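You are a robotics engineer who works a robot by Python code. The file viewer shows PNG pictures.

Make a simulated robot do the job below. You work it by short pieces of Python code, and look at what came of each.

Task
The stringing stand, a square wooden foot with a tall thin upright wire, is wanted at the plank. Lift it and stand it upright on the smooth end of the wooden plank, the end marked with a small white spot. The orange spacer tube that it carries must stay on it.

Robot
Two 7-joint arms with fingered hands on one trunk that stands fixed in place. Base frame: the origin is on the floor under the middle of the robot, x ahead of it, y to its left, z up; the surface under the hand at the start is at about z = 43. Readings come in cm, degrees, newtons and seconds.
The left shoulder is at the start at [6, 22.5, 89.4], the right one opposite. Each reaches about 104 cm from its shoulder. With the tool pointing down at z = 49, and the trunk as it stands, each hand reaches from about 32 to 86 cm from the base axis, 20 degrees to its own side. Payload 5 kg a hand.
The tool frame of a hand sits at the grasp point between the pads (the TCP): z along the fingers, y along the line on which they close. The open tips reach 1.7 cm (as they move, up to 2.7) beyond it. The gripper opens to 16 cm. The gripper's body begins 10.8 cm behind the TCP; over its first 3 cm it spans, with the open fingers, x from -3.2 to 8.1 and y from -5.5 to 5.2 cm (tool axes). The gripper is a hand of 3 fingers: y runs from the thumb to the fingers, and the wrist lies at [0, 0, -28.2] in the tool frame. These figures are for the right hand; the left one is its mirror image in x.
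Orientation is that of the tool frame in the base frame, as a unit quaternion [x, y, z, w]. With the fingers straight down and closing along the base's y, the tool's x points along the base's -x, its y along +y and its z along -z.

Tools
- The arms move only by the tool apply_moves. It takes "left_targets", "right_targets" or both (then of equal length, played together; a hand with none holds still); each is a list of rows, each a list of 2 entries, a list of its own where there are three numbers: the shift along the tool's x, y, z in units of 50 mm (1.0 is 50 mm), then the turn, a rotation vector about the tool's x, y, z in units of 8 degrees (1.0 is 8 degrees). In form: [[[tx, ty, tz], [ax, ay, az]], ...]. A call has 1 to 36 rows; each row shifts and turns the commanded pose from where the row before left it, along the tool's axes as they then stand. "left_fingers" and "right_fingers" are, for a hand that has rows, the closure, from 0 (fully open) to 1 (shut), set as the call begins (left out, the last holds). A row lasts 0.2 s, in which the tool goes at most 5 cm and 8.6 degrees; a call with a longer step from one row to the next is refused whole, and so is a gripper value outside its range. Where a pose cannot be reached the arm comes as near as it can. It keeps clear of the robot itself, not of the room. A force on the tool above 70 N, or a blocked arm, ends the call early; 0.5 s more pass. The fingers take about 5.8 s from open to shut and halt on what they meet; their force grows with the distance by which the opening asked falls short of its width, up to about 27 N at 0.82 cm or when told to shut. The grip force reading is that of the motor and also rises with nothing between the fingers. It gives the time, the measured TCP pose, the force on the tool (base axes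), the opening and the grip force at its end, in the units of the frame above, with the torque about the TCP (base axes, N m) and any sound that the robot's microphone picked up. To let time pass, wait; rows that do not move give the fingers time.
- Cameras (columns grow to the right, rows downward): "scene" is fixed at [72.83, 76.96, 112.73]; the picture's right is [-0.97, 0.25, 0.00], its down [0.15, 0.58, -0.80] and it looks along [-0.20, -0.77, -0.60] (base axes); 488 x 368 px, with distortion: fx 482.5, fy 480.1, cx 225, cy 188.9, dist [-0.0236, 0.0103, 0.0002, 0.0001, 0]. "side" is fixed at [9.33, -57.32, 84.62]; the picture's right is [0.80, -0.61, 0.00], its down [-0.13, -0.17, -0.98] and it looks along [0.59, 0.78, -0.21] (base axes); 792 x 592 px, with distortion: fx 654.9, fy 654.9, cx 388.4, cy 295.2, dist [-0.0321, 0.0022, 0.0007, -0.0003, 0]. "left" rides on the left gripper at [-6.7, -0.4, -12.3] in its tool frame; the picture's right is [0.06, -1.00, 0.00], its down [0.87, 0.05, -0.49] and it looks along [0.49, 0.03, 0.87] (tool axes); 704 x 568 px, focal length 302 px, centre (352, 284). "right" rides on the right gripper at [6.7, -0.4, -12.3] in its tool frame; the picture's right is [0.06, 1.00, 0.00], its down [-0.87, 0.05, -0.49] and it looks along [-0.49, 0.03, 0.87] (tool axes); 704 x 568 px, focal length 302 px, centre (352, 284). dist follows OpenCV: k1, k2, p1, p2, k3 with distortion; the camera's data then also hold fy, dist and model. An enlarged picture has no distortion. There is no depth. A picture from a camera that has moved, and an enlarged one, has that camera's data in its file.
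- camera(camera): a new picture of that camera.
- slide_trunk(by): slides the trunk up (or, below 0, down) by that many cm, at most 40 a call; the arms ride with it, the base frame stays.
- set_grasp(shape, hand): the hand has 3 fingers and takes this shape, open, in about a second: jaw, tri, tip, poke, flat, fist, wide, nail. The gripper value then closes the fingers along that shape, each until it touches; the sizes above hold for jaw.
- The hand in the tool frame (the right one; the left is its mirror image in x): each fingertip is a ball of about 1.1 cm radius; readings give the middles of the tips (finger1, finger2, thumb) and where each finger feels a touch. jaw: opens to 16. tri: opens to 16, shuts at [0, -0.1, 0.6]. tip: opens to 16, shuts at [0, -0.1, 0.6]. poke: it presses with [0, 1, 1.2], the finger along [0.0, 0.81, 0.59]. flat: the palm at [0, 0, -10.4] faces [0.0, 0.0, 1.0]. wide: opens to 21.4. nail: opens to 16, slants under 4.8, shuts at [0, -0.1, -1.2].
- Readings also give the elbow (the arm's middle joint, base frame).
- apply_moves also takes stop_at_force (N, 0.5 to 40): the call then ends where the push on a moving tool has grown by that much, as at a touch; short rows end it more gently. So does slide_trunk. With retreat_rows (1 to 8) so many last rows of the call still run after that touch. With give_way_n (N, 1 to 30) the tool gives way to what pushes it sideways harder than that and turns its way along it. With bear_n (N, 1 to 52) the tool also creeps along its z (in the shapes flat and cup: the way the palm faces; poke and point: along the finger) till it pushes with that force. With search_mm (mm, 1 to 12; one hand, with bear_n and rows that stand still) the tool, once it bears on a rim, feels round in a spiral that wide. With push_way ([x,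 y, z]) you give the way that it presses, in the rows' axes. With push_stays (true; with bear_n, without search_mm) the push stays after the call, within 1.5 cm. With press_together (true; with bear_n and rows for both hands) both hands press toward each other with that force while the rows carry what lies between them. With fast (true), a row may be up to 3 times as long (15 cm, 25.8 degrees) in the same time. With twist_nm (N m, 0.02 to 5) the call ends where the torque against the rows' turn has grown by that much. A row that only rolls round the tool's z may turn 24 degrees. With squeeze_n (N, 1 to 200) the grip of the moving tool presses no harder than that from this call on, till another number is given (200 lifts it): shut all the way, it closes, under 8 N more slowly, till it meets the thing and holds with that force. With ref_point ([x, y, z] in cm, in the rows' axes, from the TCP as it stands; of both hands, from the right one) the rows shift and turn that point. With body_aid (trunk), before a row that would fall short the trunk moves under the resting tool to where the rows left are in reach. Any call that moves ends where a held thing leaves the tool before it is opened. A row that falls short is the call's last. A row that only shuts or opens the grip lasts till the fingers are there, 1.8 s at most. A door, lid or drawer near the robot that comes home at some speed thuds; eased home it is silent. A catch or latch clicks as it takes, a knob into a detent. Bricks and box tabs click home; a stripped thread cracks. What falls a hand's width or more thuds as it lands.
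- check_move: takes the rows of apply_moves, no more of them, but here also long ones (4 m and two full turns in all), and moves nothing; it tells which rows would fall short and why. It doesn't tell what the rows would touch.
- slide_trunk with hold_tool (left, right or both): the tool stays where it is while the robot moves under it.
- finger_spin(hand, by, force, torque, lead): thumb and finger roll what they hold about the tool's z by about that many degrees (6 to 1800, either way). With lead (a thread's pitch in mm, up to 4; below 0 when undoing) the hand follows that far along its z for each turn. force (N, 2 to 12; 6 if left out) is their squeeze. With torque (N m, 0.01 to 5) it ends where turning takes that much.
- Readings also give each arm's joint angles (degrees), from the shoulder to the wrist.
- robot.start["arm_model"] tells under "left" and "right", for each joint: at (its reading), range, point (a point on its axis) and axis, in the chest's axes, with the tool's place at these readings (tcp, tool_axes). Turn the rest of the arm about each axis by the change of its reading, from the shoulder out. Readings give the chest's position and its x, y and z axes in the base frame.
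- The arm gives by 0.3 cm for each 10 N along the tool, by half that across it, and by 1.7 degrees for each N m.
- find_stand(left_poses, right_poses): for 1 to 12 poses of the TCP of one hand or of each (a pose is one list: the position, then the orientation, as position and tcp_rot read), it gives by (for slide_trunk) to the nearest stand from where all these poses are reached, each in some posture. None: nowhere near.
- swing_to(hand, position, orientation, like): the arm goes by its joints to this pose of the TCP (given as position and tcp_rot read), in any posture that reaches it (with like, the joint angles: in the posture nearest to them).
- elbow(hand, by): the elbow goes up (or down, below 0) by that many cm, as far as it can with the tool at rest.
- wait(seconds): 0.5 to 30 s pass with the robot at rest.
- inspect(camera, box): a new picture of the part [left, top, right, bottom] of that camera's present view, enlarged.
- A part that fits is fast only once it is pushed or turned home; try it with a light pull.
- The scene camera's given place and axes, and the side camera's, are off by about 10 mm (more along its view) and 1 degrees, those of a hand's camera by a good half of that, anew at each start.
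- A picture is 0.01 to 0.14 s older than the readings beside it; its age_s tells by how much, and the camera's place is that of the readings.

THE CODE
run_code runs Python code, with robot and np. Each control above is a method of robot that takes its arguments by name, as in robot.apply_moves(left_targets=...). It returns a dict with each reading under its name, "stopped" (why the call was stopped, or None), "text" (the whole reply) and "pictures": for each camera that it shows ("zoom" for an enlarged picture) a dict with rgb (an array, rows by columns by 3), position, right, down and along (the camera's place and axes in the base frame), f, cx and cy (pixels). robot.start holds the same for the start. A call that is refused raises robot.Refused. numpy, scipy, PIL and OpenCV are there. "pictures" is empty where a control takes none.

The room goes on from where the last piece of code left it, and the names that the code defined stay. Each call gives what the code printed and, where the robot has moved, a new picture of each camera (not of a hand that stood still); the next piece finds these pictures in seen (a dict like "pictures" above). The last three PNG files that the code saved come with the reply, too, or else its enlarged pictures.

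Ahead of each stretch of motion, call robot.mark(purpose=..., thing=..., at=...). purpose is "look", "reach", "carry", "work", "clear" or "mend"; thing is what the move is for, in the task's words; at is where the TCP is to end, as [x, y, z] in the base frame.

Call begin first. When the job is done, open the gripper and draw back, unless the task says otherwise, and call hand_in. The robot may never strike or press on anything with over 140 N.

Request:
begin()

```text
The code runs in /workdir/runs/start0.
t: 0.0
left_position: [49.92, 28.15, 80.1]
left_tcp_rot: [0.0, 1.0, 0.001, 0.001]
left_wrist_force: [0.7, 0.6, -0.8]
left_torque: [-0.01, 0.0, 0.0]
left_finger_gap: 15.97
left_grasp_force: 0.0
left_shape: jaw
left_fingertips: [[-1.48, 9.1, 0.52], [1.49, 9.06, 0.64], [0.0, -9.23, 0.5]]
left_joint angles: [-15.4, 14.3, -16.2, 113.5, -37.2, 63.6, 84.4]
left_elbow: [19.58, 32.83, 126.04]
right_position: [71.89, -18.19, 78.8]
right_tcp_rot: [0.0, 1.0, 0.0, 0.0]
right_wrist_force: [0.6, 0.4, -0.5]
right_torque: [0.01, 0.01, -0.02]
right_finger_gap: 15.98
right_grasp_force: 0.2
right_shape: jaw
right_fingertips: [[1.52, 9.05, 0.64], [-1.53, 8.98, 0.72], [-0.01, -9.19, 0.48]]
right_joint angles: [-11.0, 47.7, -4.7, 63.5, -42.3, 86.1, -101.5]
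right_elbow: [37.48, -25.03, 114.14]
trunk travel left (down, up): [-28.2, 30.8]
chest position: [0.04, 0.11, 89.44]
chest axes: [[1.0, -0.0002, -0.0001], [0.0002, 1.0, 0.0], [0.0001, 0.0, 1.0]]
at 0 s; pictures: scene, right, left, side
```

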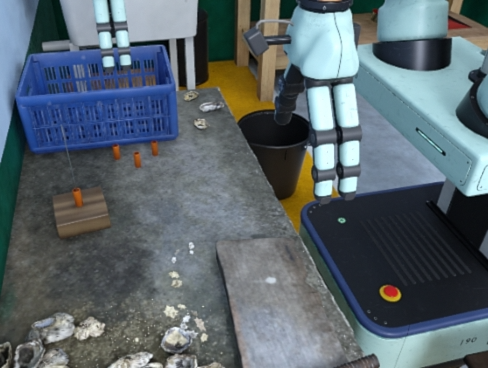

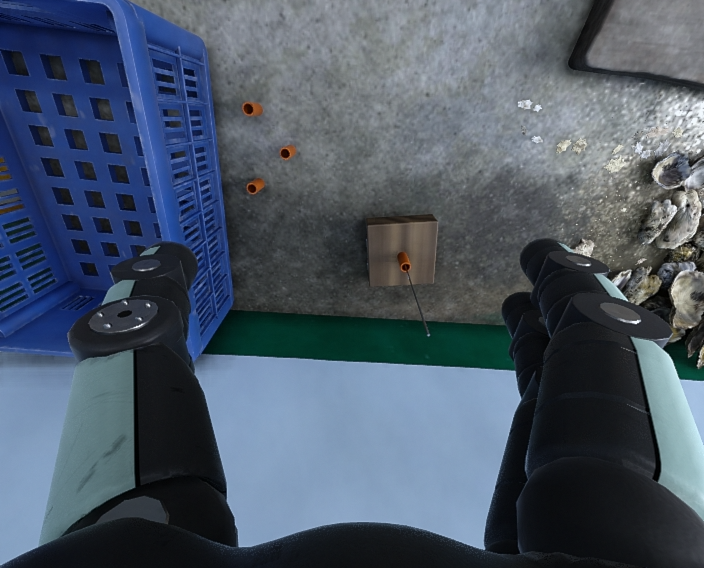

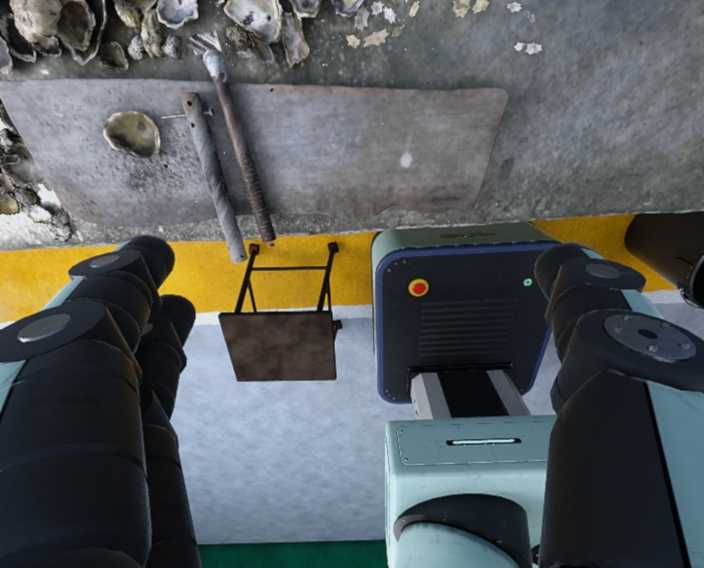

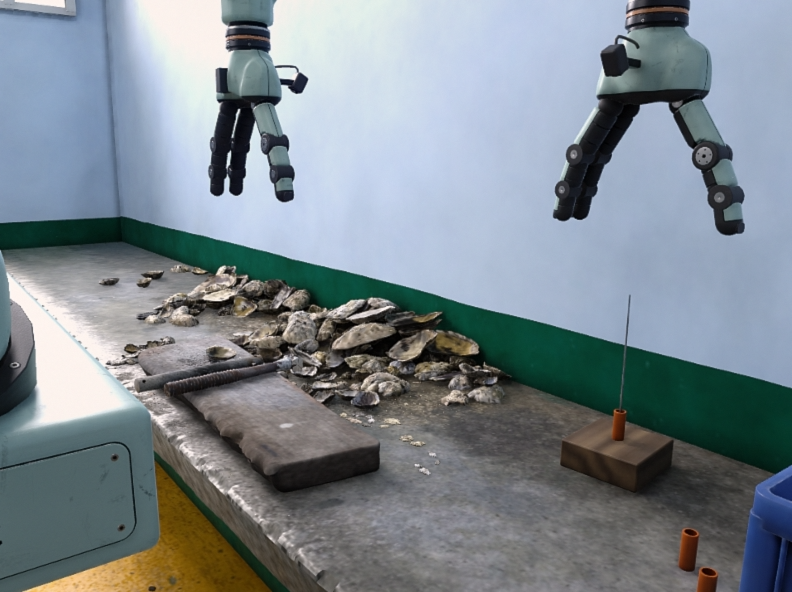

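```python
import numpy as np, json
from PIL import Image
S=robot.start
print(S.keys())
for k,p in S['pictures'].items():
    print(k,{a:(b if a!='rgb' else b.shape) for a,b in p.items()})
print(S['arm_model'])
z1=robot.inspect(camera='side',box=[520,280,720,510])
z2=robot.inspect(camera='right',box=[340,195,470,350])
z3=robot.inspect(camera='scene',box=[30,110,140,250])
for i,z in enumerate([z1,z2,z3]):
    p=z['pictures']['zoom']
    print({a:(b if a!='rgb' else b.shape) for a,b in p.items()})
    Image.fromarray(p['rgb']).save(f'z{i}.png')
```

```text
dict_keys(['stopped', 'text', 't', 'left_position', 'left_tcp_rot', 'left_wrist_force', 'left_torque', 'left_finger_gap', 'left_grasp_force', 'left_shape', 'left_fingertips', 'left_joint angles', 'left_elbow', 'right_position', 'right_tcp_rot', 'right_wrist_force', 'right_torque', 'right_finger_gap', 'right_grasp_force', 'right_shape', 'right_fingertips', 'right_joint angles', 'right_elbow', 'trunk travel left (down, up)', 'chest position', 'chest axes', 'pictures', 'arm_model'])
scene {'position': array([ 72.83,  76.96, 112.73]), 'right': array([-0.9685,  0.2489,  0.    ]), 'down': array([ 0.1495,  0.582 , -0.7993]), 'along': array([-0.1989, -0.7742, -0.6009]), 'f': 482.5, 'cx': 225.0, 'cy': 188.9, 'fy': 480.1, 'dist': array([-0.0236,  0.0103,  0.0002,  0.0001,  0.    ]), 'model': 'radial', 'age_s': 0.076, 'rgb': (368, 488, 3)}
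right {'position': array([ 65.27, -18.65,  91.1 ]), 'right': array([-0.0614,  0.9981, -0.0012]), 'down': array([0.8693, 0.054 , 0.4913]), 'along': array([ 0.4905,  0.029 , -0.8709]), 'f': 302.5, 'cx': 352.0, 'cy': 284.0, 'age_s': 0.033, 'rgb': (568, 704, 3)}
left {'position': array([56.47, 27.84, 92.27]), 'right': array([-0.0621, -0.998 ,  0.    ]), 'down': array([-0.8693,  0.0541,  0.4912]), 'along': array([-0.4903,  0.0304, -0.8711]), 'f': 302.5, 'cx': 352.0, 'cy': 284.0, 'age_s': 0.024, 'rgb': (568, 704, 3)}
side {'position': array([  9.33, -57.32,  84.62]), 'right': array([ 0.7955, -0.6059,  0.    ]), 'down': array([-0.1297, -0.1703, -0.9768]), 'along': array([ 0.5919,  0.7771, -0.2141]), 'f': 654.9, 'cx': 388.4, 'cy': 295.2, 'fy': 654.9, 'dist': array([-0.0321,  0.0022,  0.0007, -0.0003,  0.    ]), 'model': 'radial', 'age_s': 0.086, 'rgb': (592, 792, 3)}
{'left': {'at': [-15.41, 14.33, -16.21, 113.55, -37.18, 63.55, 84.42], 'range': [[-129.0, 129.0], [-84.0, 118.0], [-147.0, 147.0], [2.0, 147.0], [-164.0, 164.0], [-164.0, 164.0], [-172.0, 172.0]], 'point': [[5.99, 16.62, -16.03], [5.99, 22.48, 0.01], [8.86, 25.74, 11.25], [19.35, 33.1, 36.58], [30.7, 32.12, 32.94], [49.8, 28.18, 18.91], [49.8, 28.18, 11.91]], 'axis': [[-0.0001, 0.3429, 0.9394], [0.2658, 0.9056, -0.3305], [-0.2385, -0.2704, -0.9327], [-0.0055, 0.9608, -0.2771], [-0.795, 0.1639, 0.5841], [-0.084, 0.8618, 0.5002], [-0.0001, 0.0, 1.0]], 'slides': [False, False, False, False, False, False, False], 'tcp': [49.8, 28.18, -9.27], 'tool_axes': [[-1.0, 0.0002, -0.0001], [0.0002, 1.0, 0.0], [0.0001, 0.0, -1.0]]}, 'right': {'at': [-11.02, 47.71, -4.7, 63.47, -42.26, 86.09, -101.52], 'range': [[-129.0, 129.0], [-84.0, 118.0], [-147.0, 147.0], [2.0, 147.0], [-164.0, 164.0], [-164.0, 164.0], [-172.0, 172.0]], 'point':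 [[5.99, -16.63, -16.03], [5.99, -22.48, 0.01], [14.74, -23.67, 8.21], [37.78, -25.26, 24.72], [49.62, -23.6, 24.86], [71.9, -18.25, 17.63], [71.9, -18.25, 10.63]], 'axis': [[0.0001, 0.3429, -0.9394], [-0.1912, 0.922, 0.3366], [0.7261, -0.0979, 0.6806], [-0.1364, 0.9496, 0.2822], [0.9273, 0.2226, -0.301], [0.1734, 0.8484, -0.5002], [0.0004, -0.0001, -1.0]], 'slides': [False, False, False, False, False, False, False], 'tcp': [71.91, -18.25, -10.55], 'tool_axes': [[-1.0, 0.0002, -0.0004], [0.0002, 1.0, -0.0001], [0.0004, -0.0001, -1.0]]}}
{'position': array([  9.33, -57.32,  84.62]), 'right': array([ 0.7955, -0.6059,  0.    ]), 'down': array([-0.1297, -0.1703, -0.9768]), 'along': array([ 0.5919,  0.7771, -0.2141]), 'f': 1654.3, 'cx': -194.3, 'cy': 39.0, 'age_s': 0.086, 'rgb': (588, 792, 3)}
{'position': array([ 65.27, -18.65,  91.1 ]), 'right': array([-0.0614,  0.9981, -0.0012]), 'down': array([0.8693, 0.054 , 0.4913]), 'along': array([ 0.4905,  0.029 , -0.8709]), 'f': 1108.5, 'cx': 157.8, 'cy': 326.1, 'age_s': 0.033, 'rgb': (568, 704, 3)}
{'position': array([ 72.83,  76.96, 112.73]), 'right': array([-0.9685,  0.2489,  0.    ]), 'down': array([ 0.1495,  0.582 , -0.7993]), 'along': array([-0.1989, -0.7742, -0.6009]), 'f': 1271.8, 'cx': 614.2, 'cy': 209.9, 'age_s': 0.076, 'rgb': (372, 488, 3)}
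at 0 s; pictures: z0.png, z1.png, z2.png
```

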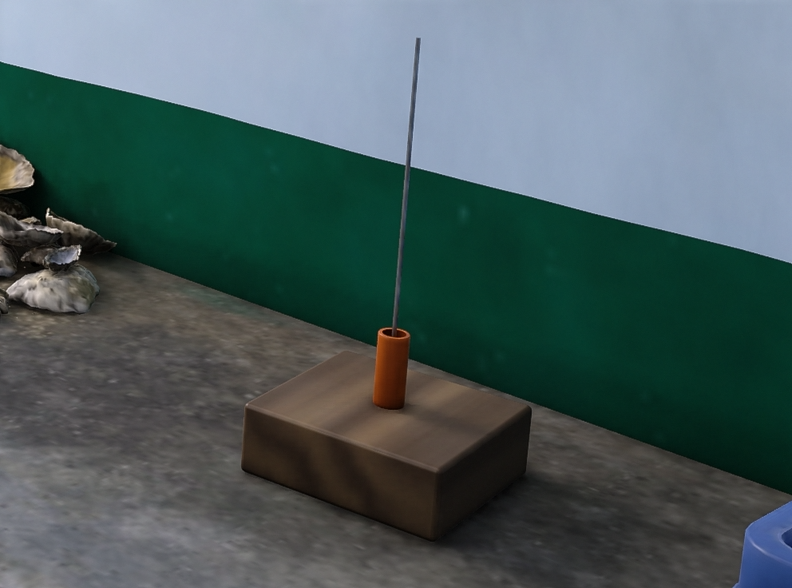

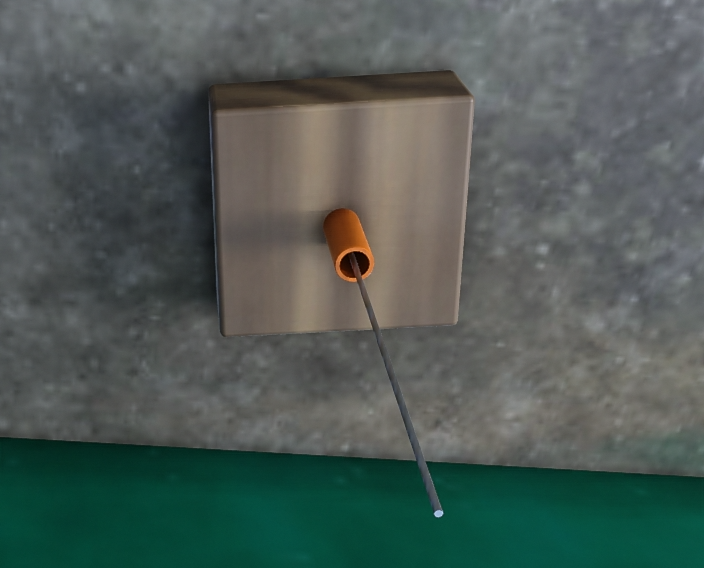

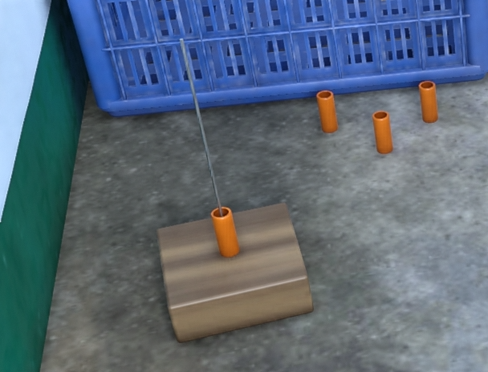

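```python
Zs,Zr,Zc=[z['pictures']['zoom'] for z in (z1,z2,z3)]
import cv2
def ray(p,uv):
    u,v=uv
    if 'dist' in p:
        K=np.array([[p['f'],0,p['cx']],[0,p.get('fy',p['f']),p['cy']],[0,0,1]])
        x,y=cv2.undistortPoints(np.array([[[u,v]]],float),K,np.array(p['dist'],float))[0,0]
    else:
        x=(u-p['cx'])/p['f']; y=(v-p['cy'])/p['f']
    d=np.array(p['along'])+x*np.array(p['right'])+y*np.array(p['down'])
    return np.array(p['position'],float),d/np.linalg.norm(d)
def tri(*obs):
    A=np.zeros((3,3));b=np.zeros(3);R=[]
    for p,uv in obs:
        o,d=ray(p,uv);M=np.eye(3)-np.outer(d,d);A+=M;b+=M@o;R.append((o,M))
    X=np.linalg.solve(A,b)
    return X.round(2),[round(float(np.linalg.norm(M@(X-o))),2) for o,M in R]
def onz(p,uv,z):
    o,d=ray(p,uv);return (o+d*(z-o[2])/d[2]).round(2)
def proj(p,X):
    d=np.array(X)-p['position'];z=d@p['along']
    return np.array([p['cx']+p['f']*(d@p['right'])/z,p['cy']+p['f']*(d@p['down'])/z])
print('tip',tri((Zs,(418,39)),(Zr,(438,513)),(Zc,(182,40))))
print('tubetop',tri((Zs,(394,333)),(Zr,(355,264)),(Zc,(221,212))))
print('near-left top',tri((Zs,(246,404)),(Zr,(473,96)),(Zc,(308,278))))
print('near-right top',tri((Zs,(437,471)),(Zr,(216,111)),(Zc,(286,203))))
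print('far-right top',tri((Zs,(532,406)),(Zr,(222,336)),(Zc,(158,228))))
print('far-left top',tri((Zs,(345,350)),(Zr,(458,324)),(Zc,(169,308))))
print('near-left bot',tri((Zs,(242,470)),(Zr,(453,70)),(Zc,(313,310))))
print('near-right bot',tri((Zs,(434,541)),(Zr,(210,86))))
y1=robot.inspect(camera='side',box=[130,330,400,510])
y2=robot.inspect(camera='left',box=[250,60,530,250])
y3=robot.inspect(camera='scene',box=[200,220,390,368])
for i,z in enumerate([y1,y2,y3]):
    p=z['pictures']['zoom']
    Image.fromarray(p['rgb']).save(f'y{i}.png')
```

```text
tip (array([ 83.68, -10.33,  66.87]), [0.59, 0.72, 0.61])
tubetop (array([ 83.84, -10.22,  50.97]), [0.64, 0.84, 0.67])
near-left top (array([77.95, -5.47, 46.72]), [0.59, 0.8, 0.79])
near-right top (array([ 79.18, -16.02,  46.76]), [0.63, 0.91, 0.8])
far-right top (array([ 89.73, -14.93,  46.92]), [0.71, 0.96, 0.71])
far-left top (array([88.54, -4.23, 46.84]), [0.69, 0.88, 0.62])
near-left bot (array([77.95, -5.54, 43.04]), [0.63, 0.87, 0.7])
near-right bot (array([ 80.51, -15.69,  41.96]), [0.33, 0.33])
at 0 s; pictures: y0.png, y1.png, y2.png
```

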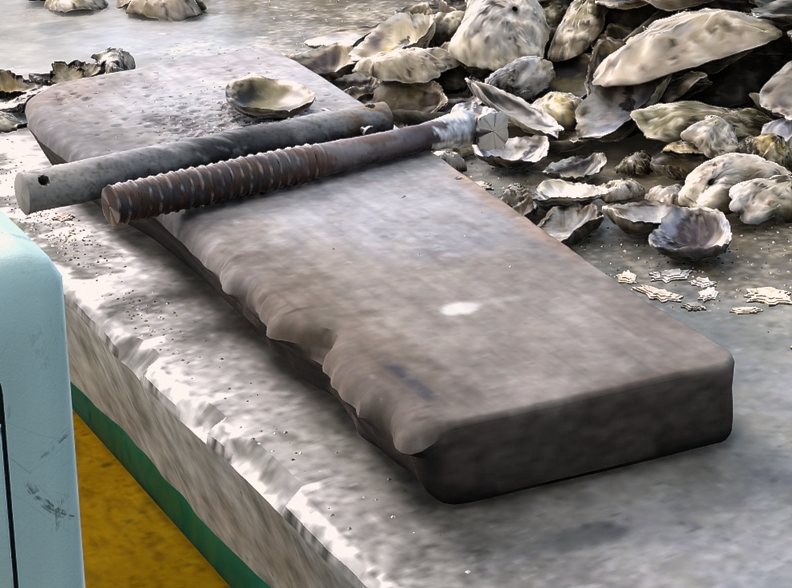

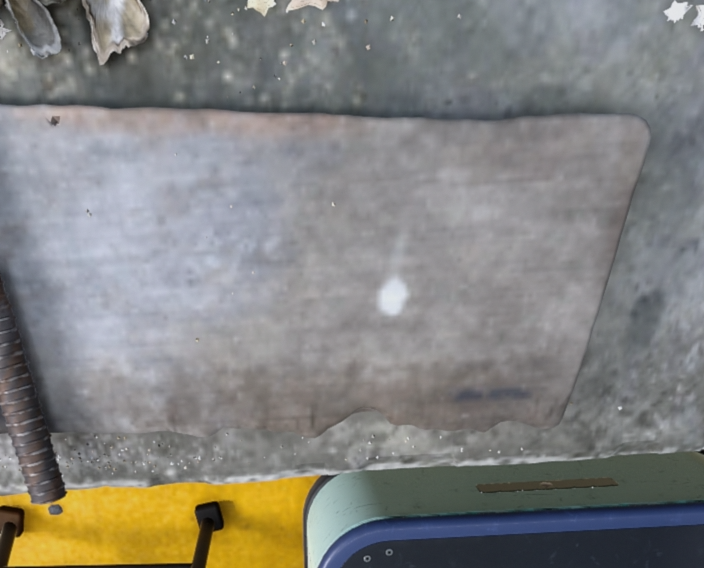

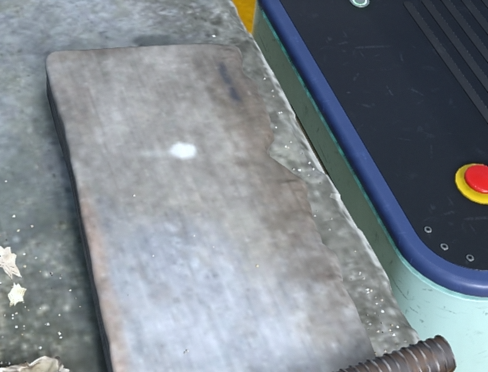

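```python
Ys,Yl,Yc=[z['pictures']['zoom'] for z in (y1,y2,y3)]
print('spot',tri((Ys,(460,308)),(Yl,(393,296)),(Yc,(182,151))))
print('corner far',tri((Ys,(730,358)),(Yl,(645,120)),(Yc,(50,55))))
for z in (46,47,48):
    print(z,onz(Ys,(460,308),z),onz(Yl,(393,296),z),onz(Yc,(182,151),z))
for uv in [(645,120),(560,425),(380,410),(393,117),(60,432),(30,300)]:
    print(uv,onz(Yl,uv,47.3))
w1=robot.inspect(camera='side',box=[530,110,770,260])
w2=robot.inspect(camera='side',box=[190,120,320,220])
w3=robot.inspect(camera='scene',box=[260,80,390,220])
for i,z in enumerate([w1,w2,w3]):
    p=z['pictures']['zoom']
    Image.fromarray(p['rgb']).save(f'w{i}.png')
from scipy.spatial.transform import Rotation as Rot
def tips(r,h):
    R=Rot.from_quat(r[h+'_tcp_rot']);return np.array(r[h+'_position'])+R.apply(np.array(r[h+'_fingertips']))
for w,h in ((w1,'right'),(w2,'left'),(w3,'left')):
    print(h,[proj(w['pictures']['zoom'],t).round(0) for t in tips(S,h)])
```

```text
spot (array([50.19, 20.63, 46.61]), [0.22, 0.15, 0.37])
corner far (array([57.39,  8.2 , 46.6 ]), [0.18, 0.48, 0.66])
46 [51.08 21.86 46.  ] [50.24 20.47 46.  ] [49.65 20.29 46.  ]
47 [49.99 19.81 47.  ] [50.37 20.63 47.  ] [50.   21.14 47.  ]
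48 [48.91 17.76 48.  ] [50.51 20.79 48.  ] [50.34 21.99 48.  ]
(645, 120) [57.84  8.35 47.3 ]
(560, 425) [42.58 10.53 47.3 ]
(380, 410) [44.15 21.28 47.3 ]
(393, 117) [58.74 20.89 47.3 ]
(60, 432) [44.02 40.43 47.3 ]
(30, 300) [51.45 40.68 47.3 ]
right [array([ 88., 377.]), array([144., 375.]), array([627., 412.])]
left [array([262., 387.]), array([154., 396.]), array([547., 423.])]
left [array([231., 294.]), array([294., 285.]), array([121.,  93.])]
at 0 s; pictures: w0.png, w1.png, w2.png
```

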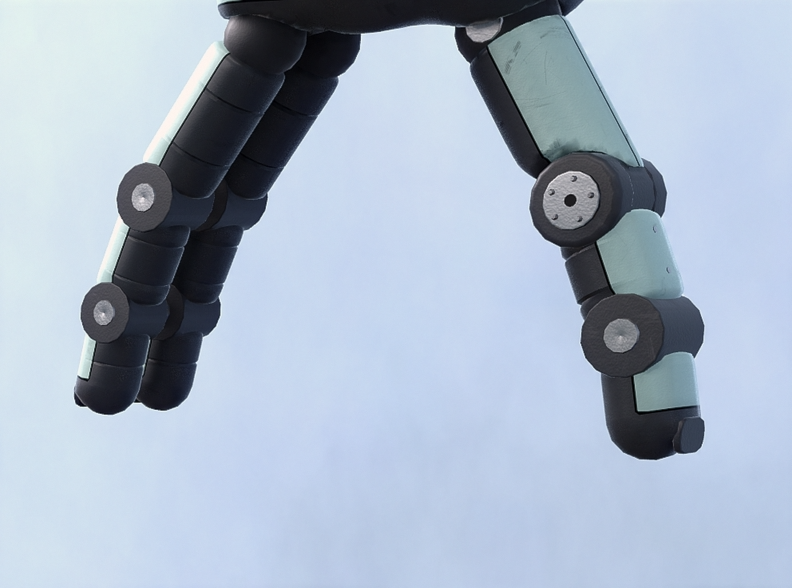

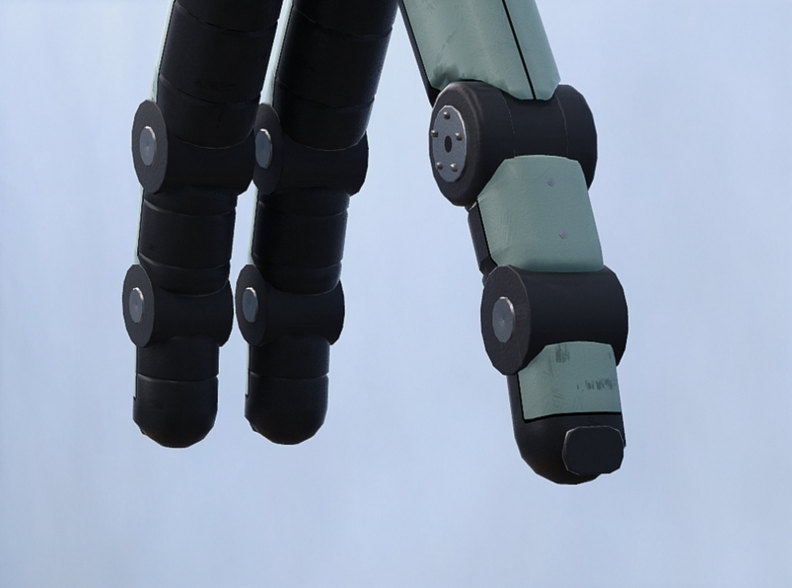

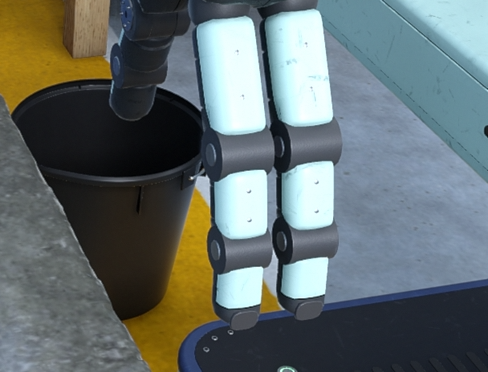

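```python
W1,W2,W3=[z['pictures']['zoom'] for z in (w1,w2,w3)]
v1=robot.inspect(camera='side',box=[330,395,470,490])
v2=robot.inspect(camera='left',box=[420,0,560,110])
v3=robot.inspect(camera='scene',box=[140,225,240,325])
v4=robot.inspect(camera='right',box=[495,50,655,190])
V=[z['pictures']['zoom'] for z in (v1,v2,v3,v4)]
Image.fromarray(V[0]['rgb']).save('v0.png')
Image.fromarray(np.hstack([V[1]['rgb'],V[3]['rgb']])).save('v1.png')
Image.fromarray(V[2]['rgb']).save('v2.png')
```

```text
at 0 s; pictures: v0.png, v1.png, v2.png
```

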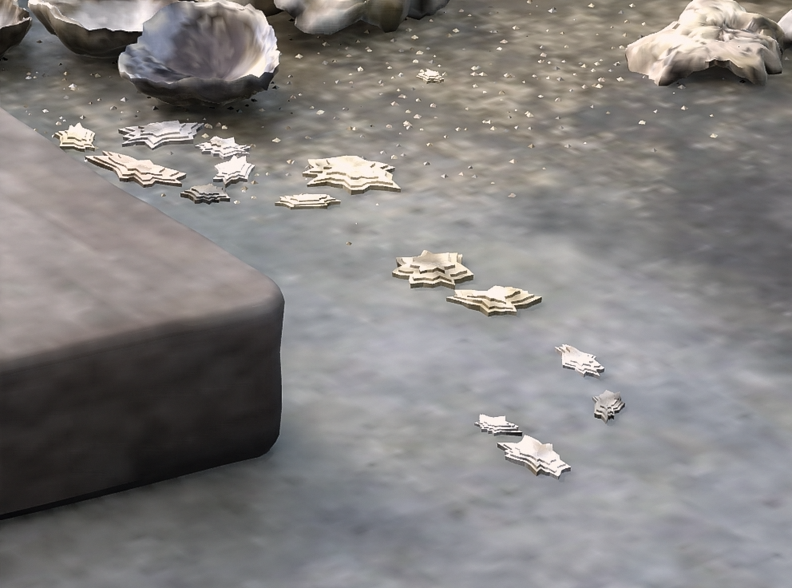

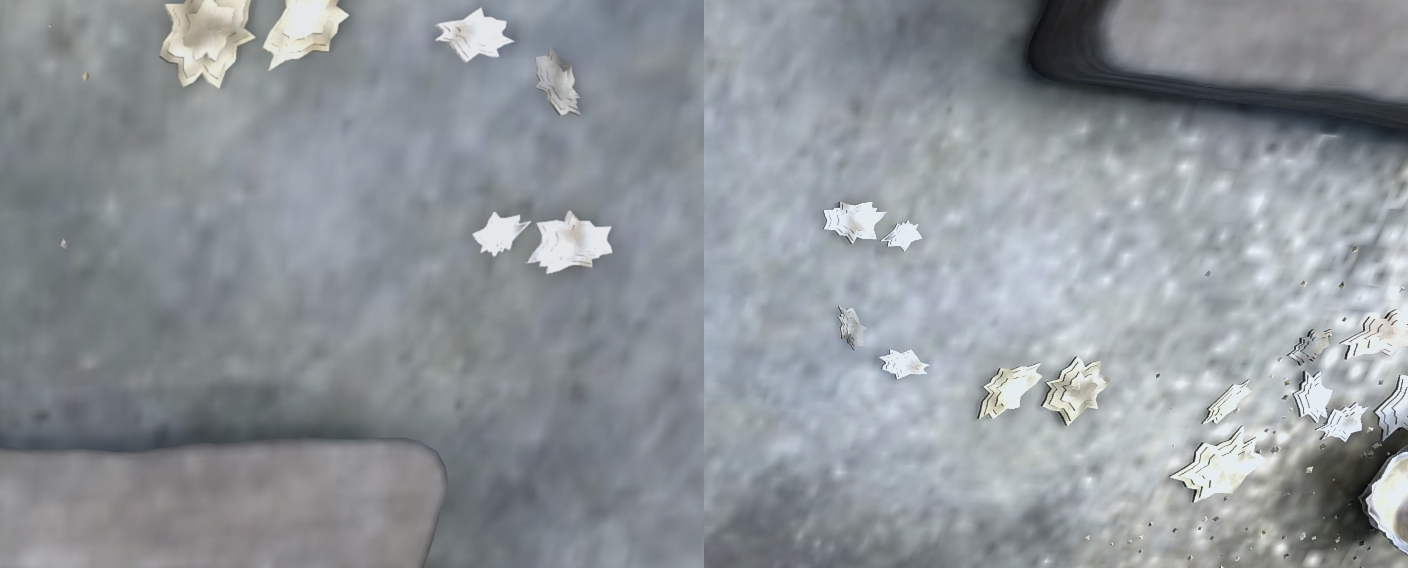

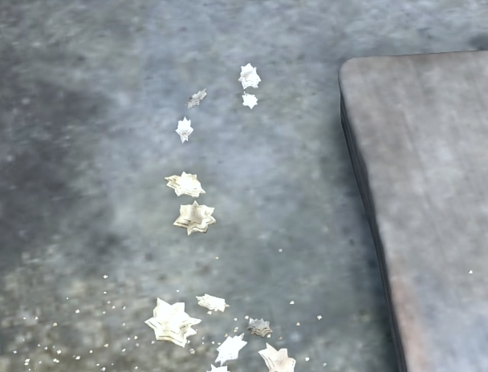

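```python
from scipy.optimize import least_squares
P=S['pictures']
cams=['side','scene','left','right']
Vs,Vl,Vc,Vr=V
pts={
'tip':[('side',Zs,(418,39)),('right',Zr,(438,513)),('scene',Zc,(182,40))],
'tubetop':[('side',Zs,(394,333)),('right',Zr,(355,264)),('scene',Zc,(221,212))],
'nl':[('side',Zs,(246,404)),('right',Zr,(473,96)),('scene',Zc,(308,278))],
'nr':[('side',Zs,(437,471)),('right',Zr,(216,111)),('scene',Zc,(286,203))],
'fr':[('side',Zs,(532,406)),('right',Zr,(222,336)),('scene',Zc,(158,228))],
'fl':[('side',Zs,(345,350)),('right',Zr,(458,324)),('scene',Zc,(169,308))],
'nlb':[('side',Zs,(242,470)),('right',Zr,(453,70)),('scene',Zc,(313,310))],
'nrb':[('side',Zs,(434,541)),('right',Zr,(210,86))],
'spot':[('side',Ys,(460,308)),('left',Yl,(393,296)),('scene',Yc,(182,151))],
'f1':[('side',Vs,(535,455)),('left',Vl,(570,242)),('scene',Vc,(249,76)),('right',Vr,(855-704,221))],
'f2':[('side',Vs,(497,424)),('left',Vl,(499,233)),('scene',Vc,(249,100)),('right',Vr,(903-704,235))],
'f3':[('side',Vs,(608,404)),('left',Vl,(558,83)),('scene',Vc,(197,98)),('right',Vr,(851-704,327))],
'f4':[('side',Vs,(580,359)),('left',Vl,(475,35)),('scene',Vc,(184,129)),('right',Vr,(903-704,363))],
'f5':[('side',Vs,(432,267)),('left',Vl,(205,36)),('scene',Vc,(194,217)),('right',Vr,(1077-704,390))],
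'f6':[('side',Vs,(350,172)),('scene',Vc,(172,322)),('right',Vr,(1218-704,465))],
't1':[('side',P['side'],(690,533)),('right',P['right'],(286,153)),('scene',Zc,(381,116))],
't2':[('side',P['side'],(708,572)),('right',P['right'],(248,109)),('scene',Zc,(427,86))],
}
tr,tl=tips(S,'right'),tips(S,'left')
known=[('side',W1,(107,386),tr[0]),('side',W1,(163,383),tr[1]),('side',W1,(642,423),tr[2]),
('side',W2,(286,403),tl[0]),('side',W2,(176,406),tl[1]),('side',W2,(565,434),tl[2]),
('scene',W3,(238,303),tl[0]),('scene',W3,(301,294),tl[1]),('scene',W3,(132,99),tl[2])]
names=list(pts)
def adj(p,c):
    q=dict(p);R=Rot.from_rotvec(np.radians(c[3:]))
    q['position']=np.array(p['position'])+c[:3]
    for k in('right','down','along'):q[k]=R.apply(np.array(p[k]))
    return q
def ang(p,uv,X):
    o,d=ray(p,uv);e=(X-o)/np.linalg.norm(X-o);return (e-d)
def res(x):
    C={c:x[6*i:6*i+6] for i,c in enumerate(cams)};X={n:x[24+3*i:27+3*i] for i,n in enumerate(names)}
    r=[]
    for n in names:
        for c,p,uv in pts[n]: r+=list(ang(adj(p,C[c]),uv,X[n])/0.0012)
    for c,p,uv,T in known: r+=list(ang(adj(p,C[c]),uv,T)/0.002)
    for c in cams:
        s=1 if c in('side','scene') else .55
        r+=list(C[c][:3]/(0.7*s))+list(C[c][3:]/(0.6*s))
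    r+=list((X['tip']-X['tubetop'])[:2]/0.2)
    for n in('nr','fr','fl'): r.append((X[n][2]-X['nl'][2])/0.08)
    for n in('f2','f3','f4','f5','f6'): r.append((X[n][2]-X['f1'][2])/0.1)
    r.append((X['nlb'][2]-X['nrb'][2])/0.08); r.append((X['nlb'][2]+0.1-X['f1'][2])/0.15)
    return np.array(r)
x0=np.concatenate([np.zeros(24)]+[tri(*[(p,uv) for c,p,uv in pts[n]])[0] for n in names])
sol=least_squares(res,x0);x=sol.x
print('rms',np.sqrt(np.mean(sol.fun**2)),np.abs(sol.fun).max())
C={c:x[6*i:6*i+6] for i,c in enumerate(cams)};X={n:x[24+3*i:27+3*i] for i,n in enumerate(names)}
sd=np.sqrt(np.diag(np.linalg.inv(sol.jac.T@sol.jac)))
for c in cams:print(c,C[c].round(2))
for i,n in enumerate(names):print(n,X[n].round(2),sd[24+3*i:27+3*i].round(2))
cen=(X['nl']+X['nr']+X['fl']+X['fr'])/4
ex=(X['fl']+X['fr']-X['nl']-X['nr'])/2;ey=(X['fl']+X['nl']-X['fr']-X['nr'])/2
print(cen,np.linalg.norm(ex),np.linalg.norm(ey),np.degrees(np.arctan2(ex[1],ex[0])),np.degrees(np.arctan2(-ey[0],ey[1])))
for uv in [(645,120),(560,425),(380,410),(393,117),(60,432),(60,105),(30,300)]:
    print(uv,onz(adj(Yl,C['left']),uv,X['spot'][2]))
print('wall foot',[onz(adj(Zr,C['right']),uv,X['nlb'][2]) for uv in[(0,437),(703,477)]])
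print('crate rim',tri((adj(P['right'],C['right']),(125,10)),(adj(P['scene'],C['scene']),(175,88))))
print('chest corner',tri((adj(P['side'],C['side']),(148,412)),(adj(P['scene'],C['scene']),(356,47))))
print('chest corner L',tri((adj(P['left'],C['left']),(400,466)),(adj(P['scene'],C['scene']),(474,168))))
```

```text
rms 0.31891783020151504 1.2576588232940378
side [ 0.15  0.33 -0.39  0.25 -0.42  0.28]
scene [0.05 0.27 0.49 0.09 0.3  0.75]
left [-0.09  0.05 -0.41  0.2   0.13 -0.05]
right [-0.41 -0.38  0.47 -0.18  0.24  0.13]
tip [ 84.08 -10.01  66.92] [0.2  0.18 0.14]
tubetop [84.05 -9.97 51.06] [0.21 0.18 0.18]
nl [78.03 -5.32 46.92] [0.2  0.18 0.17]
nr [ 79.35 -15.87  46.92] [0.22 0.17 0.18]
fr [ 90.06 -14.64  46.95] [0.24 0.19 0.18]
fl [88.74 -3.87 46.93] [0.23 0.2  0.18]
nlb [78.03 -5.33 43.18] [0.21 0.18 0.17]
nrb [ 79.44 -15.97  43.18] [0.22 0.18 0.18]
spot [50.25 20.9  47.08] [0.16 0.19 0.15]
f1 [62.07  4.44 43.2 ] [0.17 0.17 0.15]
f2 [62.37  6.25 43.17] [0.17 0.17 0.15]
f3 [65.22  5.43 43.18] [0.18 0.17 0.15]
f4 [66.25  7.65 43.2 ] [0.18 0.18 0.15]
f5 [66.68 14.15 43.22] [0.18 0.18 0.15]
f6 [68.81 20.48 43.18] [0.18 0.21 0.16]
t1 [ 69.95 -27.91  47.  ] [0.22 0.16 0.18]
t2 [ 65.03 -32.48  47.07] [0.23 0.16 0.19]
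[84.04373836 -9.92579307 46.93106674] 10.787299224259481 10.737654839211038 7.123050102104151 7.070964198536549
(645, 120) [57.62  8.67 47.08]
(560, 425) [42.44 10.83 47.08]
(380, 410) [44.   21.52 47.08]
(393, 117) [58.53 21.12 47.08]
(60, 432) [43.87 40.61 47.08]
(60, 105) [60.07 37.49 47.08]
(30, 300) [51.29 40.85 47.08]
wall foot [array([ 99.11, -25.43,  43.18]), array([99.21, 12.44, 43.18])]
crate rim (array([ 58.2 , -38.27,  58.97]), [0.32, 0.32])
chest corner (array([ 17.58, -23.66,  71.7 ]), [1.28, 1.28])
chest corner L (array([18.31, 24.54, 70.02]), [0.47, 0.47])
at 0 s; pictures: none, as the robot has not moved
```

```python
from scipy.spatial.transform import Slerp
R0=Rot.from_quat([0,1,0,0])
def ori(yaw,tilt): return Rot.from_euler('z',yaw,degrees=True)*Rot.from_euler('y',-tilt,degrees=True)*R0
def rows_from(p,R,poses):
    out=[]
    for q,Q in poses:
        t=R.inv().apply(np.array(q)-p)/5; a=np.degrees((R.inv()*Q).as_rotvec())/8
        out.append([t.tolist(),a.tolist()]); p,R=np.array(q,float),Q
    return out
def ease(s): return s*s*(3-2*s)
def line(p,R,q,Q,n):
    sl=Slerp([0,1],Rot.concatenate([R,Q]))
    return [(np.array(p)+(np.array(q)-p)*ease(s),sl(ease(s))) for s in np.arange(1,n+1)/n]
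def pose(r,h='right'): return np.array(r[h+'_position'],float),Rot.from_quat(r[h+'_tcp_rot'])
Rg=ori(7.1,35);print(Rg.as_matrix().round(2))
fw=np.array([np.cos(np.radians(7.1)),np.sin(np.radians(7.1)),0])
tipmid=np.array([84.05,-9.95,45.35])-0.3*fw
G=tipmid-Rg.apply([0,0,0.6]);pre=G-Rg.apply([0,0,9])
Rp=ori(-2,35)
off=Rg.inv().apply(G-np.array([84.05,-9.95,43.0]))
Pl=np.array([50.9,20.7,47.05])+Rp.apply(off)
print(G,pre,Pl)
p0,Q0=pose(S)
way=[(pre,Rg),(G,Rg),(G+[0,0,7.5],Rg),((G+Pl)/2+[0,0,5.5],ori(2.5,35)),(Pl+[0,0,3.5],Rp),(Pl,Rp),(Pl-Rp.apply([0,0,12]),Rp)]
c=robot.check_move(right_targets=rows_from(p0,Q0,way));print(c['text'])
```

```text
[[-0.81 -0.12  0.57]
 [-0.1   0.99  0.07]
 [-0.57  0.   -0.82]]
[ 83.41079349 -10.02961738  45.84149123] [ 78.28818954 -10.66767143  53.21385963] [50.25624653 20.72248037 49.89149123]
every row is in reach
right fingertips at the last pose, as now bent (base frame): [[42.9, 29.9, 58.3], [45.4, 29.8, 60.0], [43.4, 11.7, 59.4]]
at 0 s; pictures: scene, side
```

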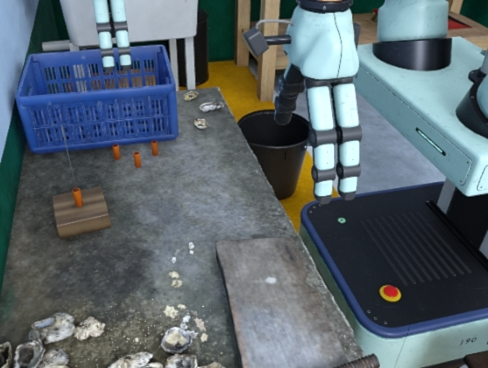

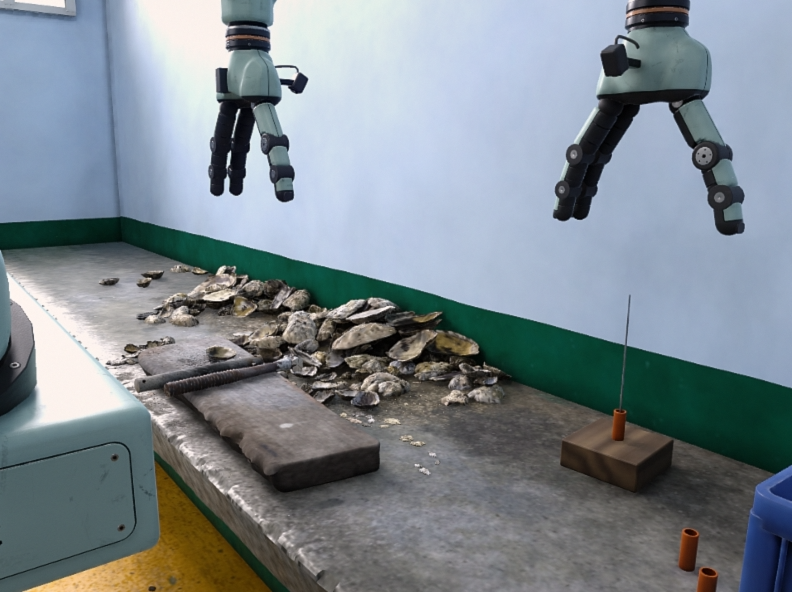

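```python
u1=robot.inspect(camera='side',box=[180,0,340,130])['pictures']['zoom']
u2=robot.inspect(camera='scene',box=[240,0,380,110])['pictures']['zoom']
def draw(p,cam,Xs,name,col=(255,0,0)):
    im=p['rgb'].copy();q=adj(p,C[cam]) if cam else p
    for Xx in Xs:
        u=proj(q,Xx);cv2.circle(im,(int(round(u[0])),int(round(u[1]))),3,col,-1)
    Image.fromarray(im).save(name)
pl,Ql=pose(S,'left')
Xs=[pl+Ql.apply([a,b,c_]) for a in(0,3.5) for b in(-4,0,4) for c_ in(-11,-16)]
draw(u1,'side',Xs,'u1.png');draw(u2,'scene',Xs,'u2.png')
```

```text
at 0 s; pictures: u1.png, u2.png
```

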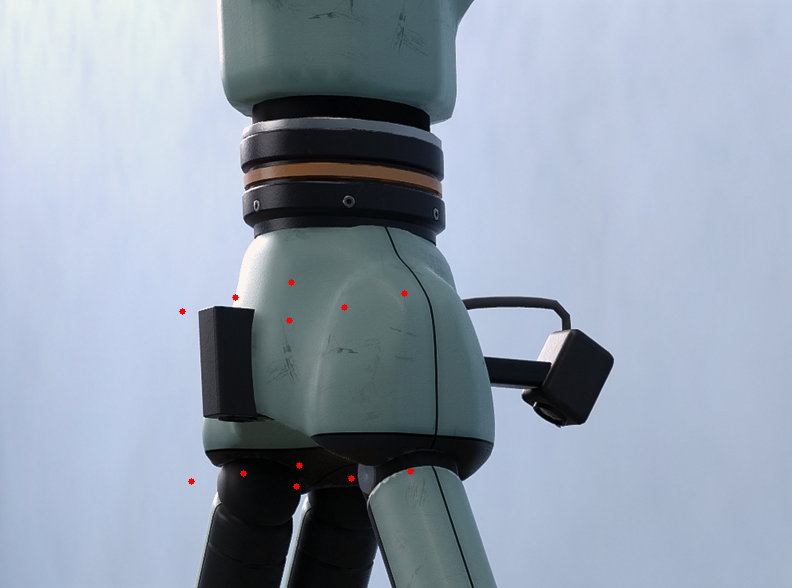

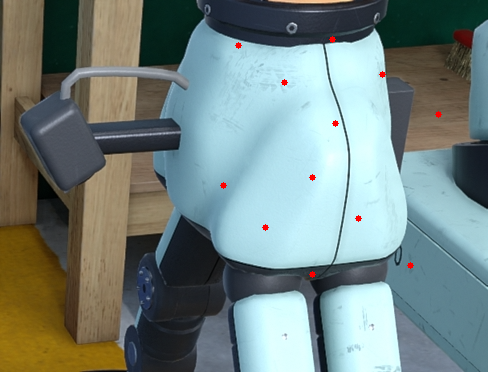

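```python
def show(r):
    for k in('stopped','t','right_position','right_tcp_rot','right_wrist_force','right_torque','right_finger_gap','right_grasp_force','right_fingertips','right_joint angles','right_elbow','left_position','chest position'):
        print(k,r.get(k))
robot.mark(purpose='reach',thing='stringing stand',at=G.round(2).tolist())
path=line(p0,Q0,pre,Rg,12)
r=robot.apply_moves(right_targets=rows_from(p0,Q0,path),right_fingers=0.08)
cmd=path[-1]
print(r['text'])
print(tips(r,'right'))
```

```text
t: 2.9
left_position: [49.93, 28.17, 80.08]
left_tcp_rot: [0.0, 1.0, 0.001, 0.001]
left_wrist_force: [0.3, -0.4, -0.1]
left_torque: [-0.04, 0.02, -0.03]
left_finger_gap: 15.97
left_grasp_force: 0.0
left_shape: jaw
left_fingertips: [[-1.48, 9.1, 0.52], [1.49, 9.06, 0.64], [0.0, -9.23, 0.5]]
left_joint angles: [-15.4, 14.4, -16.2, 113.5, -37.2, 63.5, 84.4]
left_elbow: [19.58, 32.83, 126.04]
right_position: [78.43, -10.6, 53.15]
right_tcp_rot: [-0.059, 0.952, 0.018, 0.299]
right_wrist_force: [0.5, 0.1, 0.1]
right_torque: [-0.01, 0.0, 0.0]
right_finger_gap: 14.63
right_grasp_force: 0.0
right_shape: jaw
right_fingertips: [[1.48, 8.36, 0.78], [-1.48, 8.4, 0.73], [0.02, -8.47, 0.53]]
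right_joint angles: [-25.7, 68.8, -30.9, 90.6, -32.7, -9.3, -43.7]
right_elbow: [41.55, -12.28, 104.94]
right joints allow a turn about the tool's z of: [350.0, -220.0]
trunk travel left (down, up): [-28.2, 30.8]
chest position: [0.03, 0.13, 89.44]
chest axes: [[1.0, 0.0, 0.0], [0.0, 1.0, -0.0003], [0.0, 0.0003, 1.0]]
[[ 76.63805603  -2.39977233  51.65547568]
 [ 79.01462611  -2.06275577  53.38869076]
 [ 79.75763378 -18.97066244  52.71228002]]
at 3 s; pictures: scene, right, side
```

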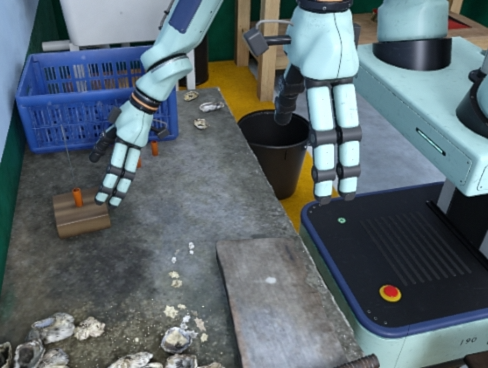

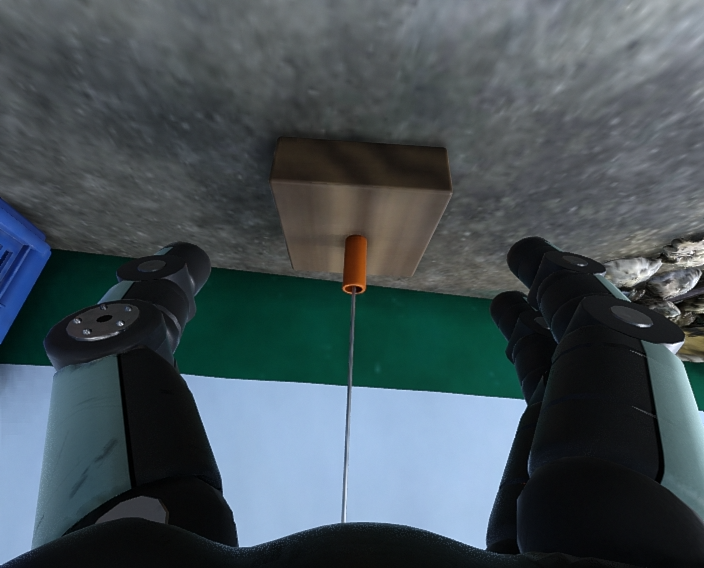

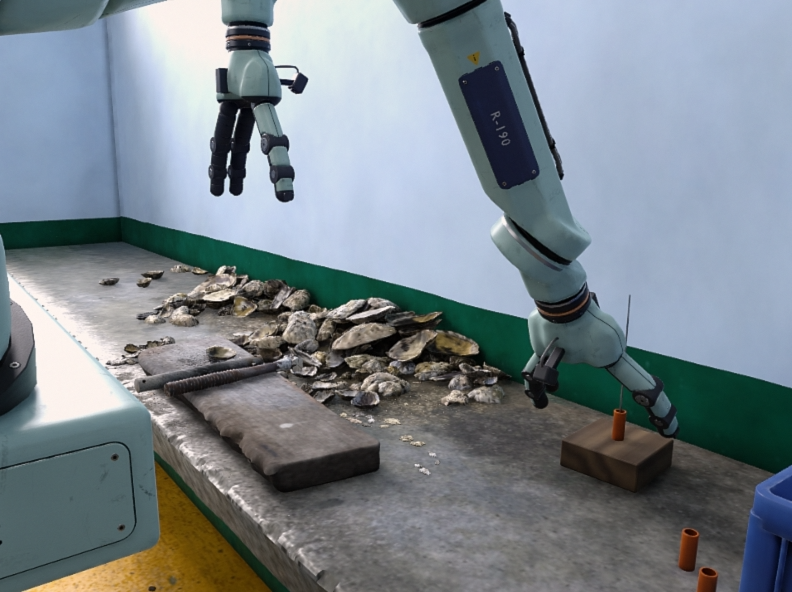

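```python
def handadj(p,Qnow):
    D=Qnow*Q0.inv();c=C['right']
    return adj(p,np.concatenate([D.apply(c[:3]),D.apply(c[3:])]))
p1,Q1=pose(r)
h=robot.inspect(camera='right',box=[245,115,485,310])['pictures']['zoom']
H=handadj(h,Q1)
draw(H,None,[X[n] for n in('nl','nr','fl','fr','nlb','nrb','tubetop')],'h.png')
c=robot.check_move(right_targets=rows_from(*cmd,way[1:]));print(c['text'])
```

```text
every row is in reach
right fingertips at the last pose, as now bent (base frame): [[42.9, 29.3, 58.3], [45.3, 29.2, 60.0], [43.4, 12.4, 59.3]]
at 3 s; pictures: scene, side, h.png
```

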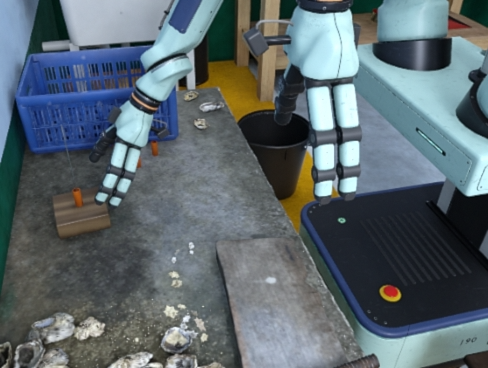

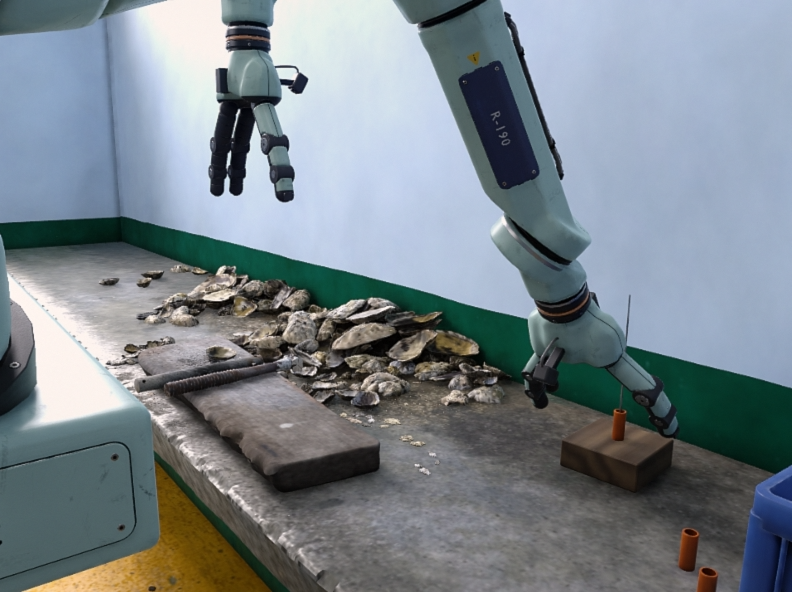

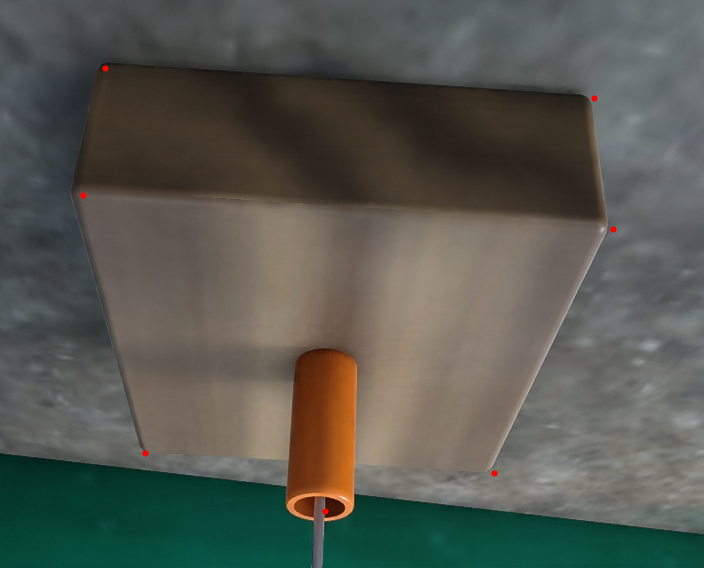

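```python
G=G+np.array([-0.05,-0.1,0.12])
robot.mark(purpose='reach',thing='stringing stand',at=G.round(2).tolist())
path=line(*cmd,G,Rg,7)
r=robot.apply_moves(right_targets=rows_from(*cmd,path))
cmd=path[-1];show(r);print(tips(r,'right'))
if r['stopped'] is None and np.linalg.norm(r['right_wrist_force'])<4 and np.linalg.norm(np.array(r['right_position'])-G)<0.5:
    r=robot.apply_moves(right_targets=[[[0,0,0],[0,0,0]]],right_fingers=1.0,squeeze_n=22)
    print(r['text']);print(tips(r,'right'))
```

```text
stopped None
t 4.7
right_position [83.32, -10.15, 45.99]
right_tcp_rot [-0.058, 0.952, 0.018, 0.299]
right_wrist_force [0.7, 0.4, 0.5]
right_torque [0.0, 0.02, 0.0]
right_finger_gap 14.63
right_grasp_force 0.0
right_fingertips [[1.48, 8.36, 0.78], [-1.48, 8.4, 0.73], [0.02, -8.47, 0.53]]
right_joint angles [-16.9, 79.6, -24.7, 72.5, -37.1, -2.6, -45.7]
right_elbow [44.75, -14.53, 96.25]
left_position [49.93, 28.16, 80.08]
chest position [0.04, 0.12, 89.44]
[[ 81.54362818  -1.9454807   44.50044766]
 [ 83.92089742  -1.61402935  46.2337771 ]
 [ 84.63166928 -18.52291303  45.5472234 ]]
t: 7.8
left_position: [49.93, 28.16, 80.08]
left_tcp_rot: [0.0, 1.0, 0.001, 0.001]
left_wrist_force: [-0.8, -0.3, 0.2]
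left_mean force: [0.16, 0.0, -0.02]
left_torque: [0.04, -0.01, 0.03]
left_finger_gap: 15.97
left_grasp_force: 0.1
left_shape: jaw
left_fingertips: [[-1.48, 9.1, 0.52], [1.49, 9.06, 0.64], [0.0, -9.23, 0.5]]
left_joint angles: [-15.4, 14.4, -16.2, 113.5, -37.2, 63.5, 84.4]
left_elbow: [19.58, 32.83, 126.04]
right_position: [83.29, -10.15, 45.99]
right_tcp_rot: [-0.058, 0.952, 0.018, 0.299]
right_wrist_force: [-0.5, 0.6, -0.5]
right_mean force: [0.01, 0.1, -0.06]
right_torque: [-0.02, -0.03, -0.03]
right_finger_gap: 10.71
right_grasp_force: 22.1
right_shape: jaw
right_fingertips: [[1.56, 6.36, 0.64], [-1.5, 6.39, 0.74], [0.01, -6.21, 0.57]]
right_touch: [[1.49, 5.56, 0.76], [-1.5, 5.7, 0.66], [0.02, -5.29, 0.45]]
right_joint angles: [-17.1, 79.7, -24.9, 72.6, -36.9, -2.7, -45.5]
right_elbow: [45.01, -14.02, 96.37]
right joints allow a turn about the tool's z of: [360.0, -220.0]
trunk travel left (down, up): [-28.2, 30.8]
chest position: [0.04, 0.12, 89.44]
chest axes: [[1.0, 0.0, -0.0001], [0.0, 1.0, -0.0001], [0.0001, 0.0001, 1.0]]
[[ 81.61156147  -3.94835772  44.57039542]
 [ 84.15661201  -3.60651003  46.23783594]
 [ 84.35844564 -16.27583571  45.51919139]]
at 8 s; pictures: scene, right, side
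```

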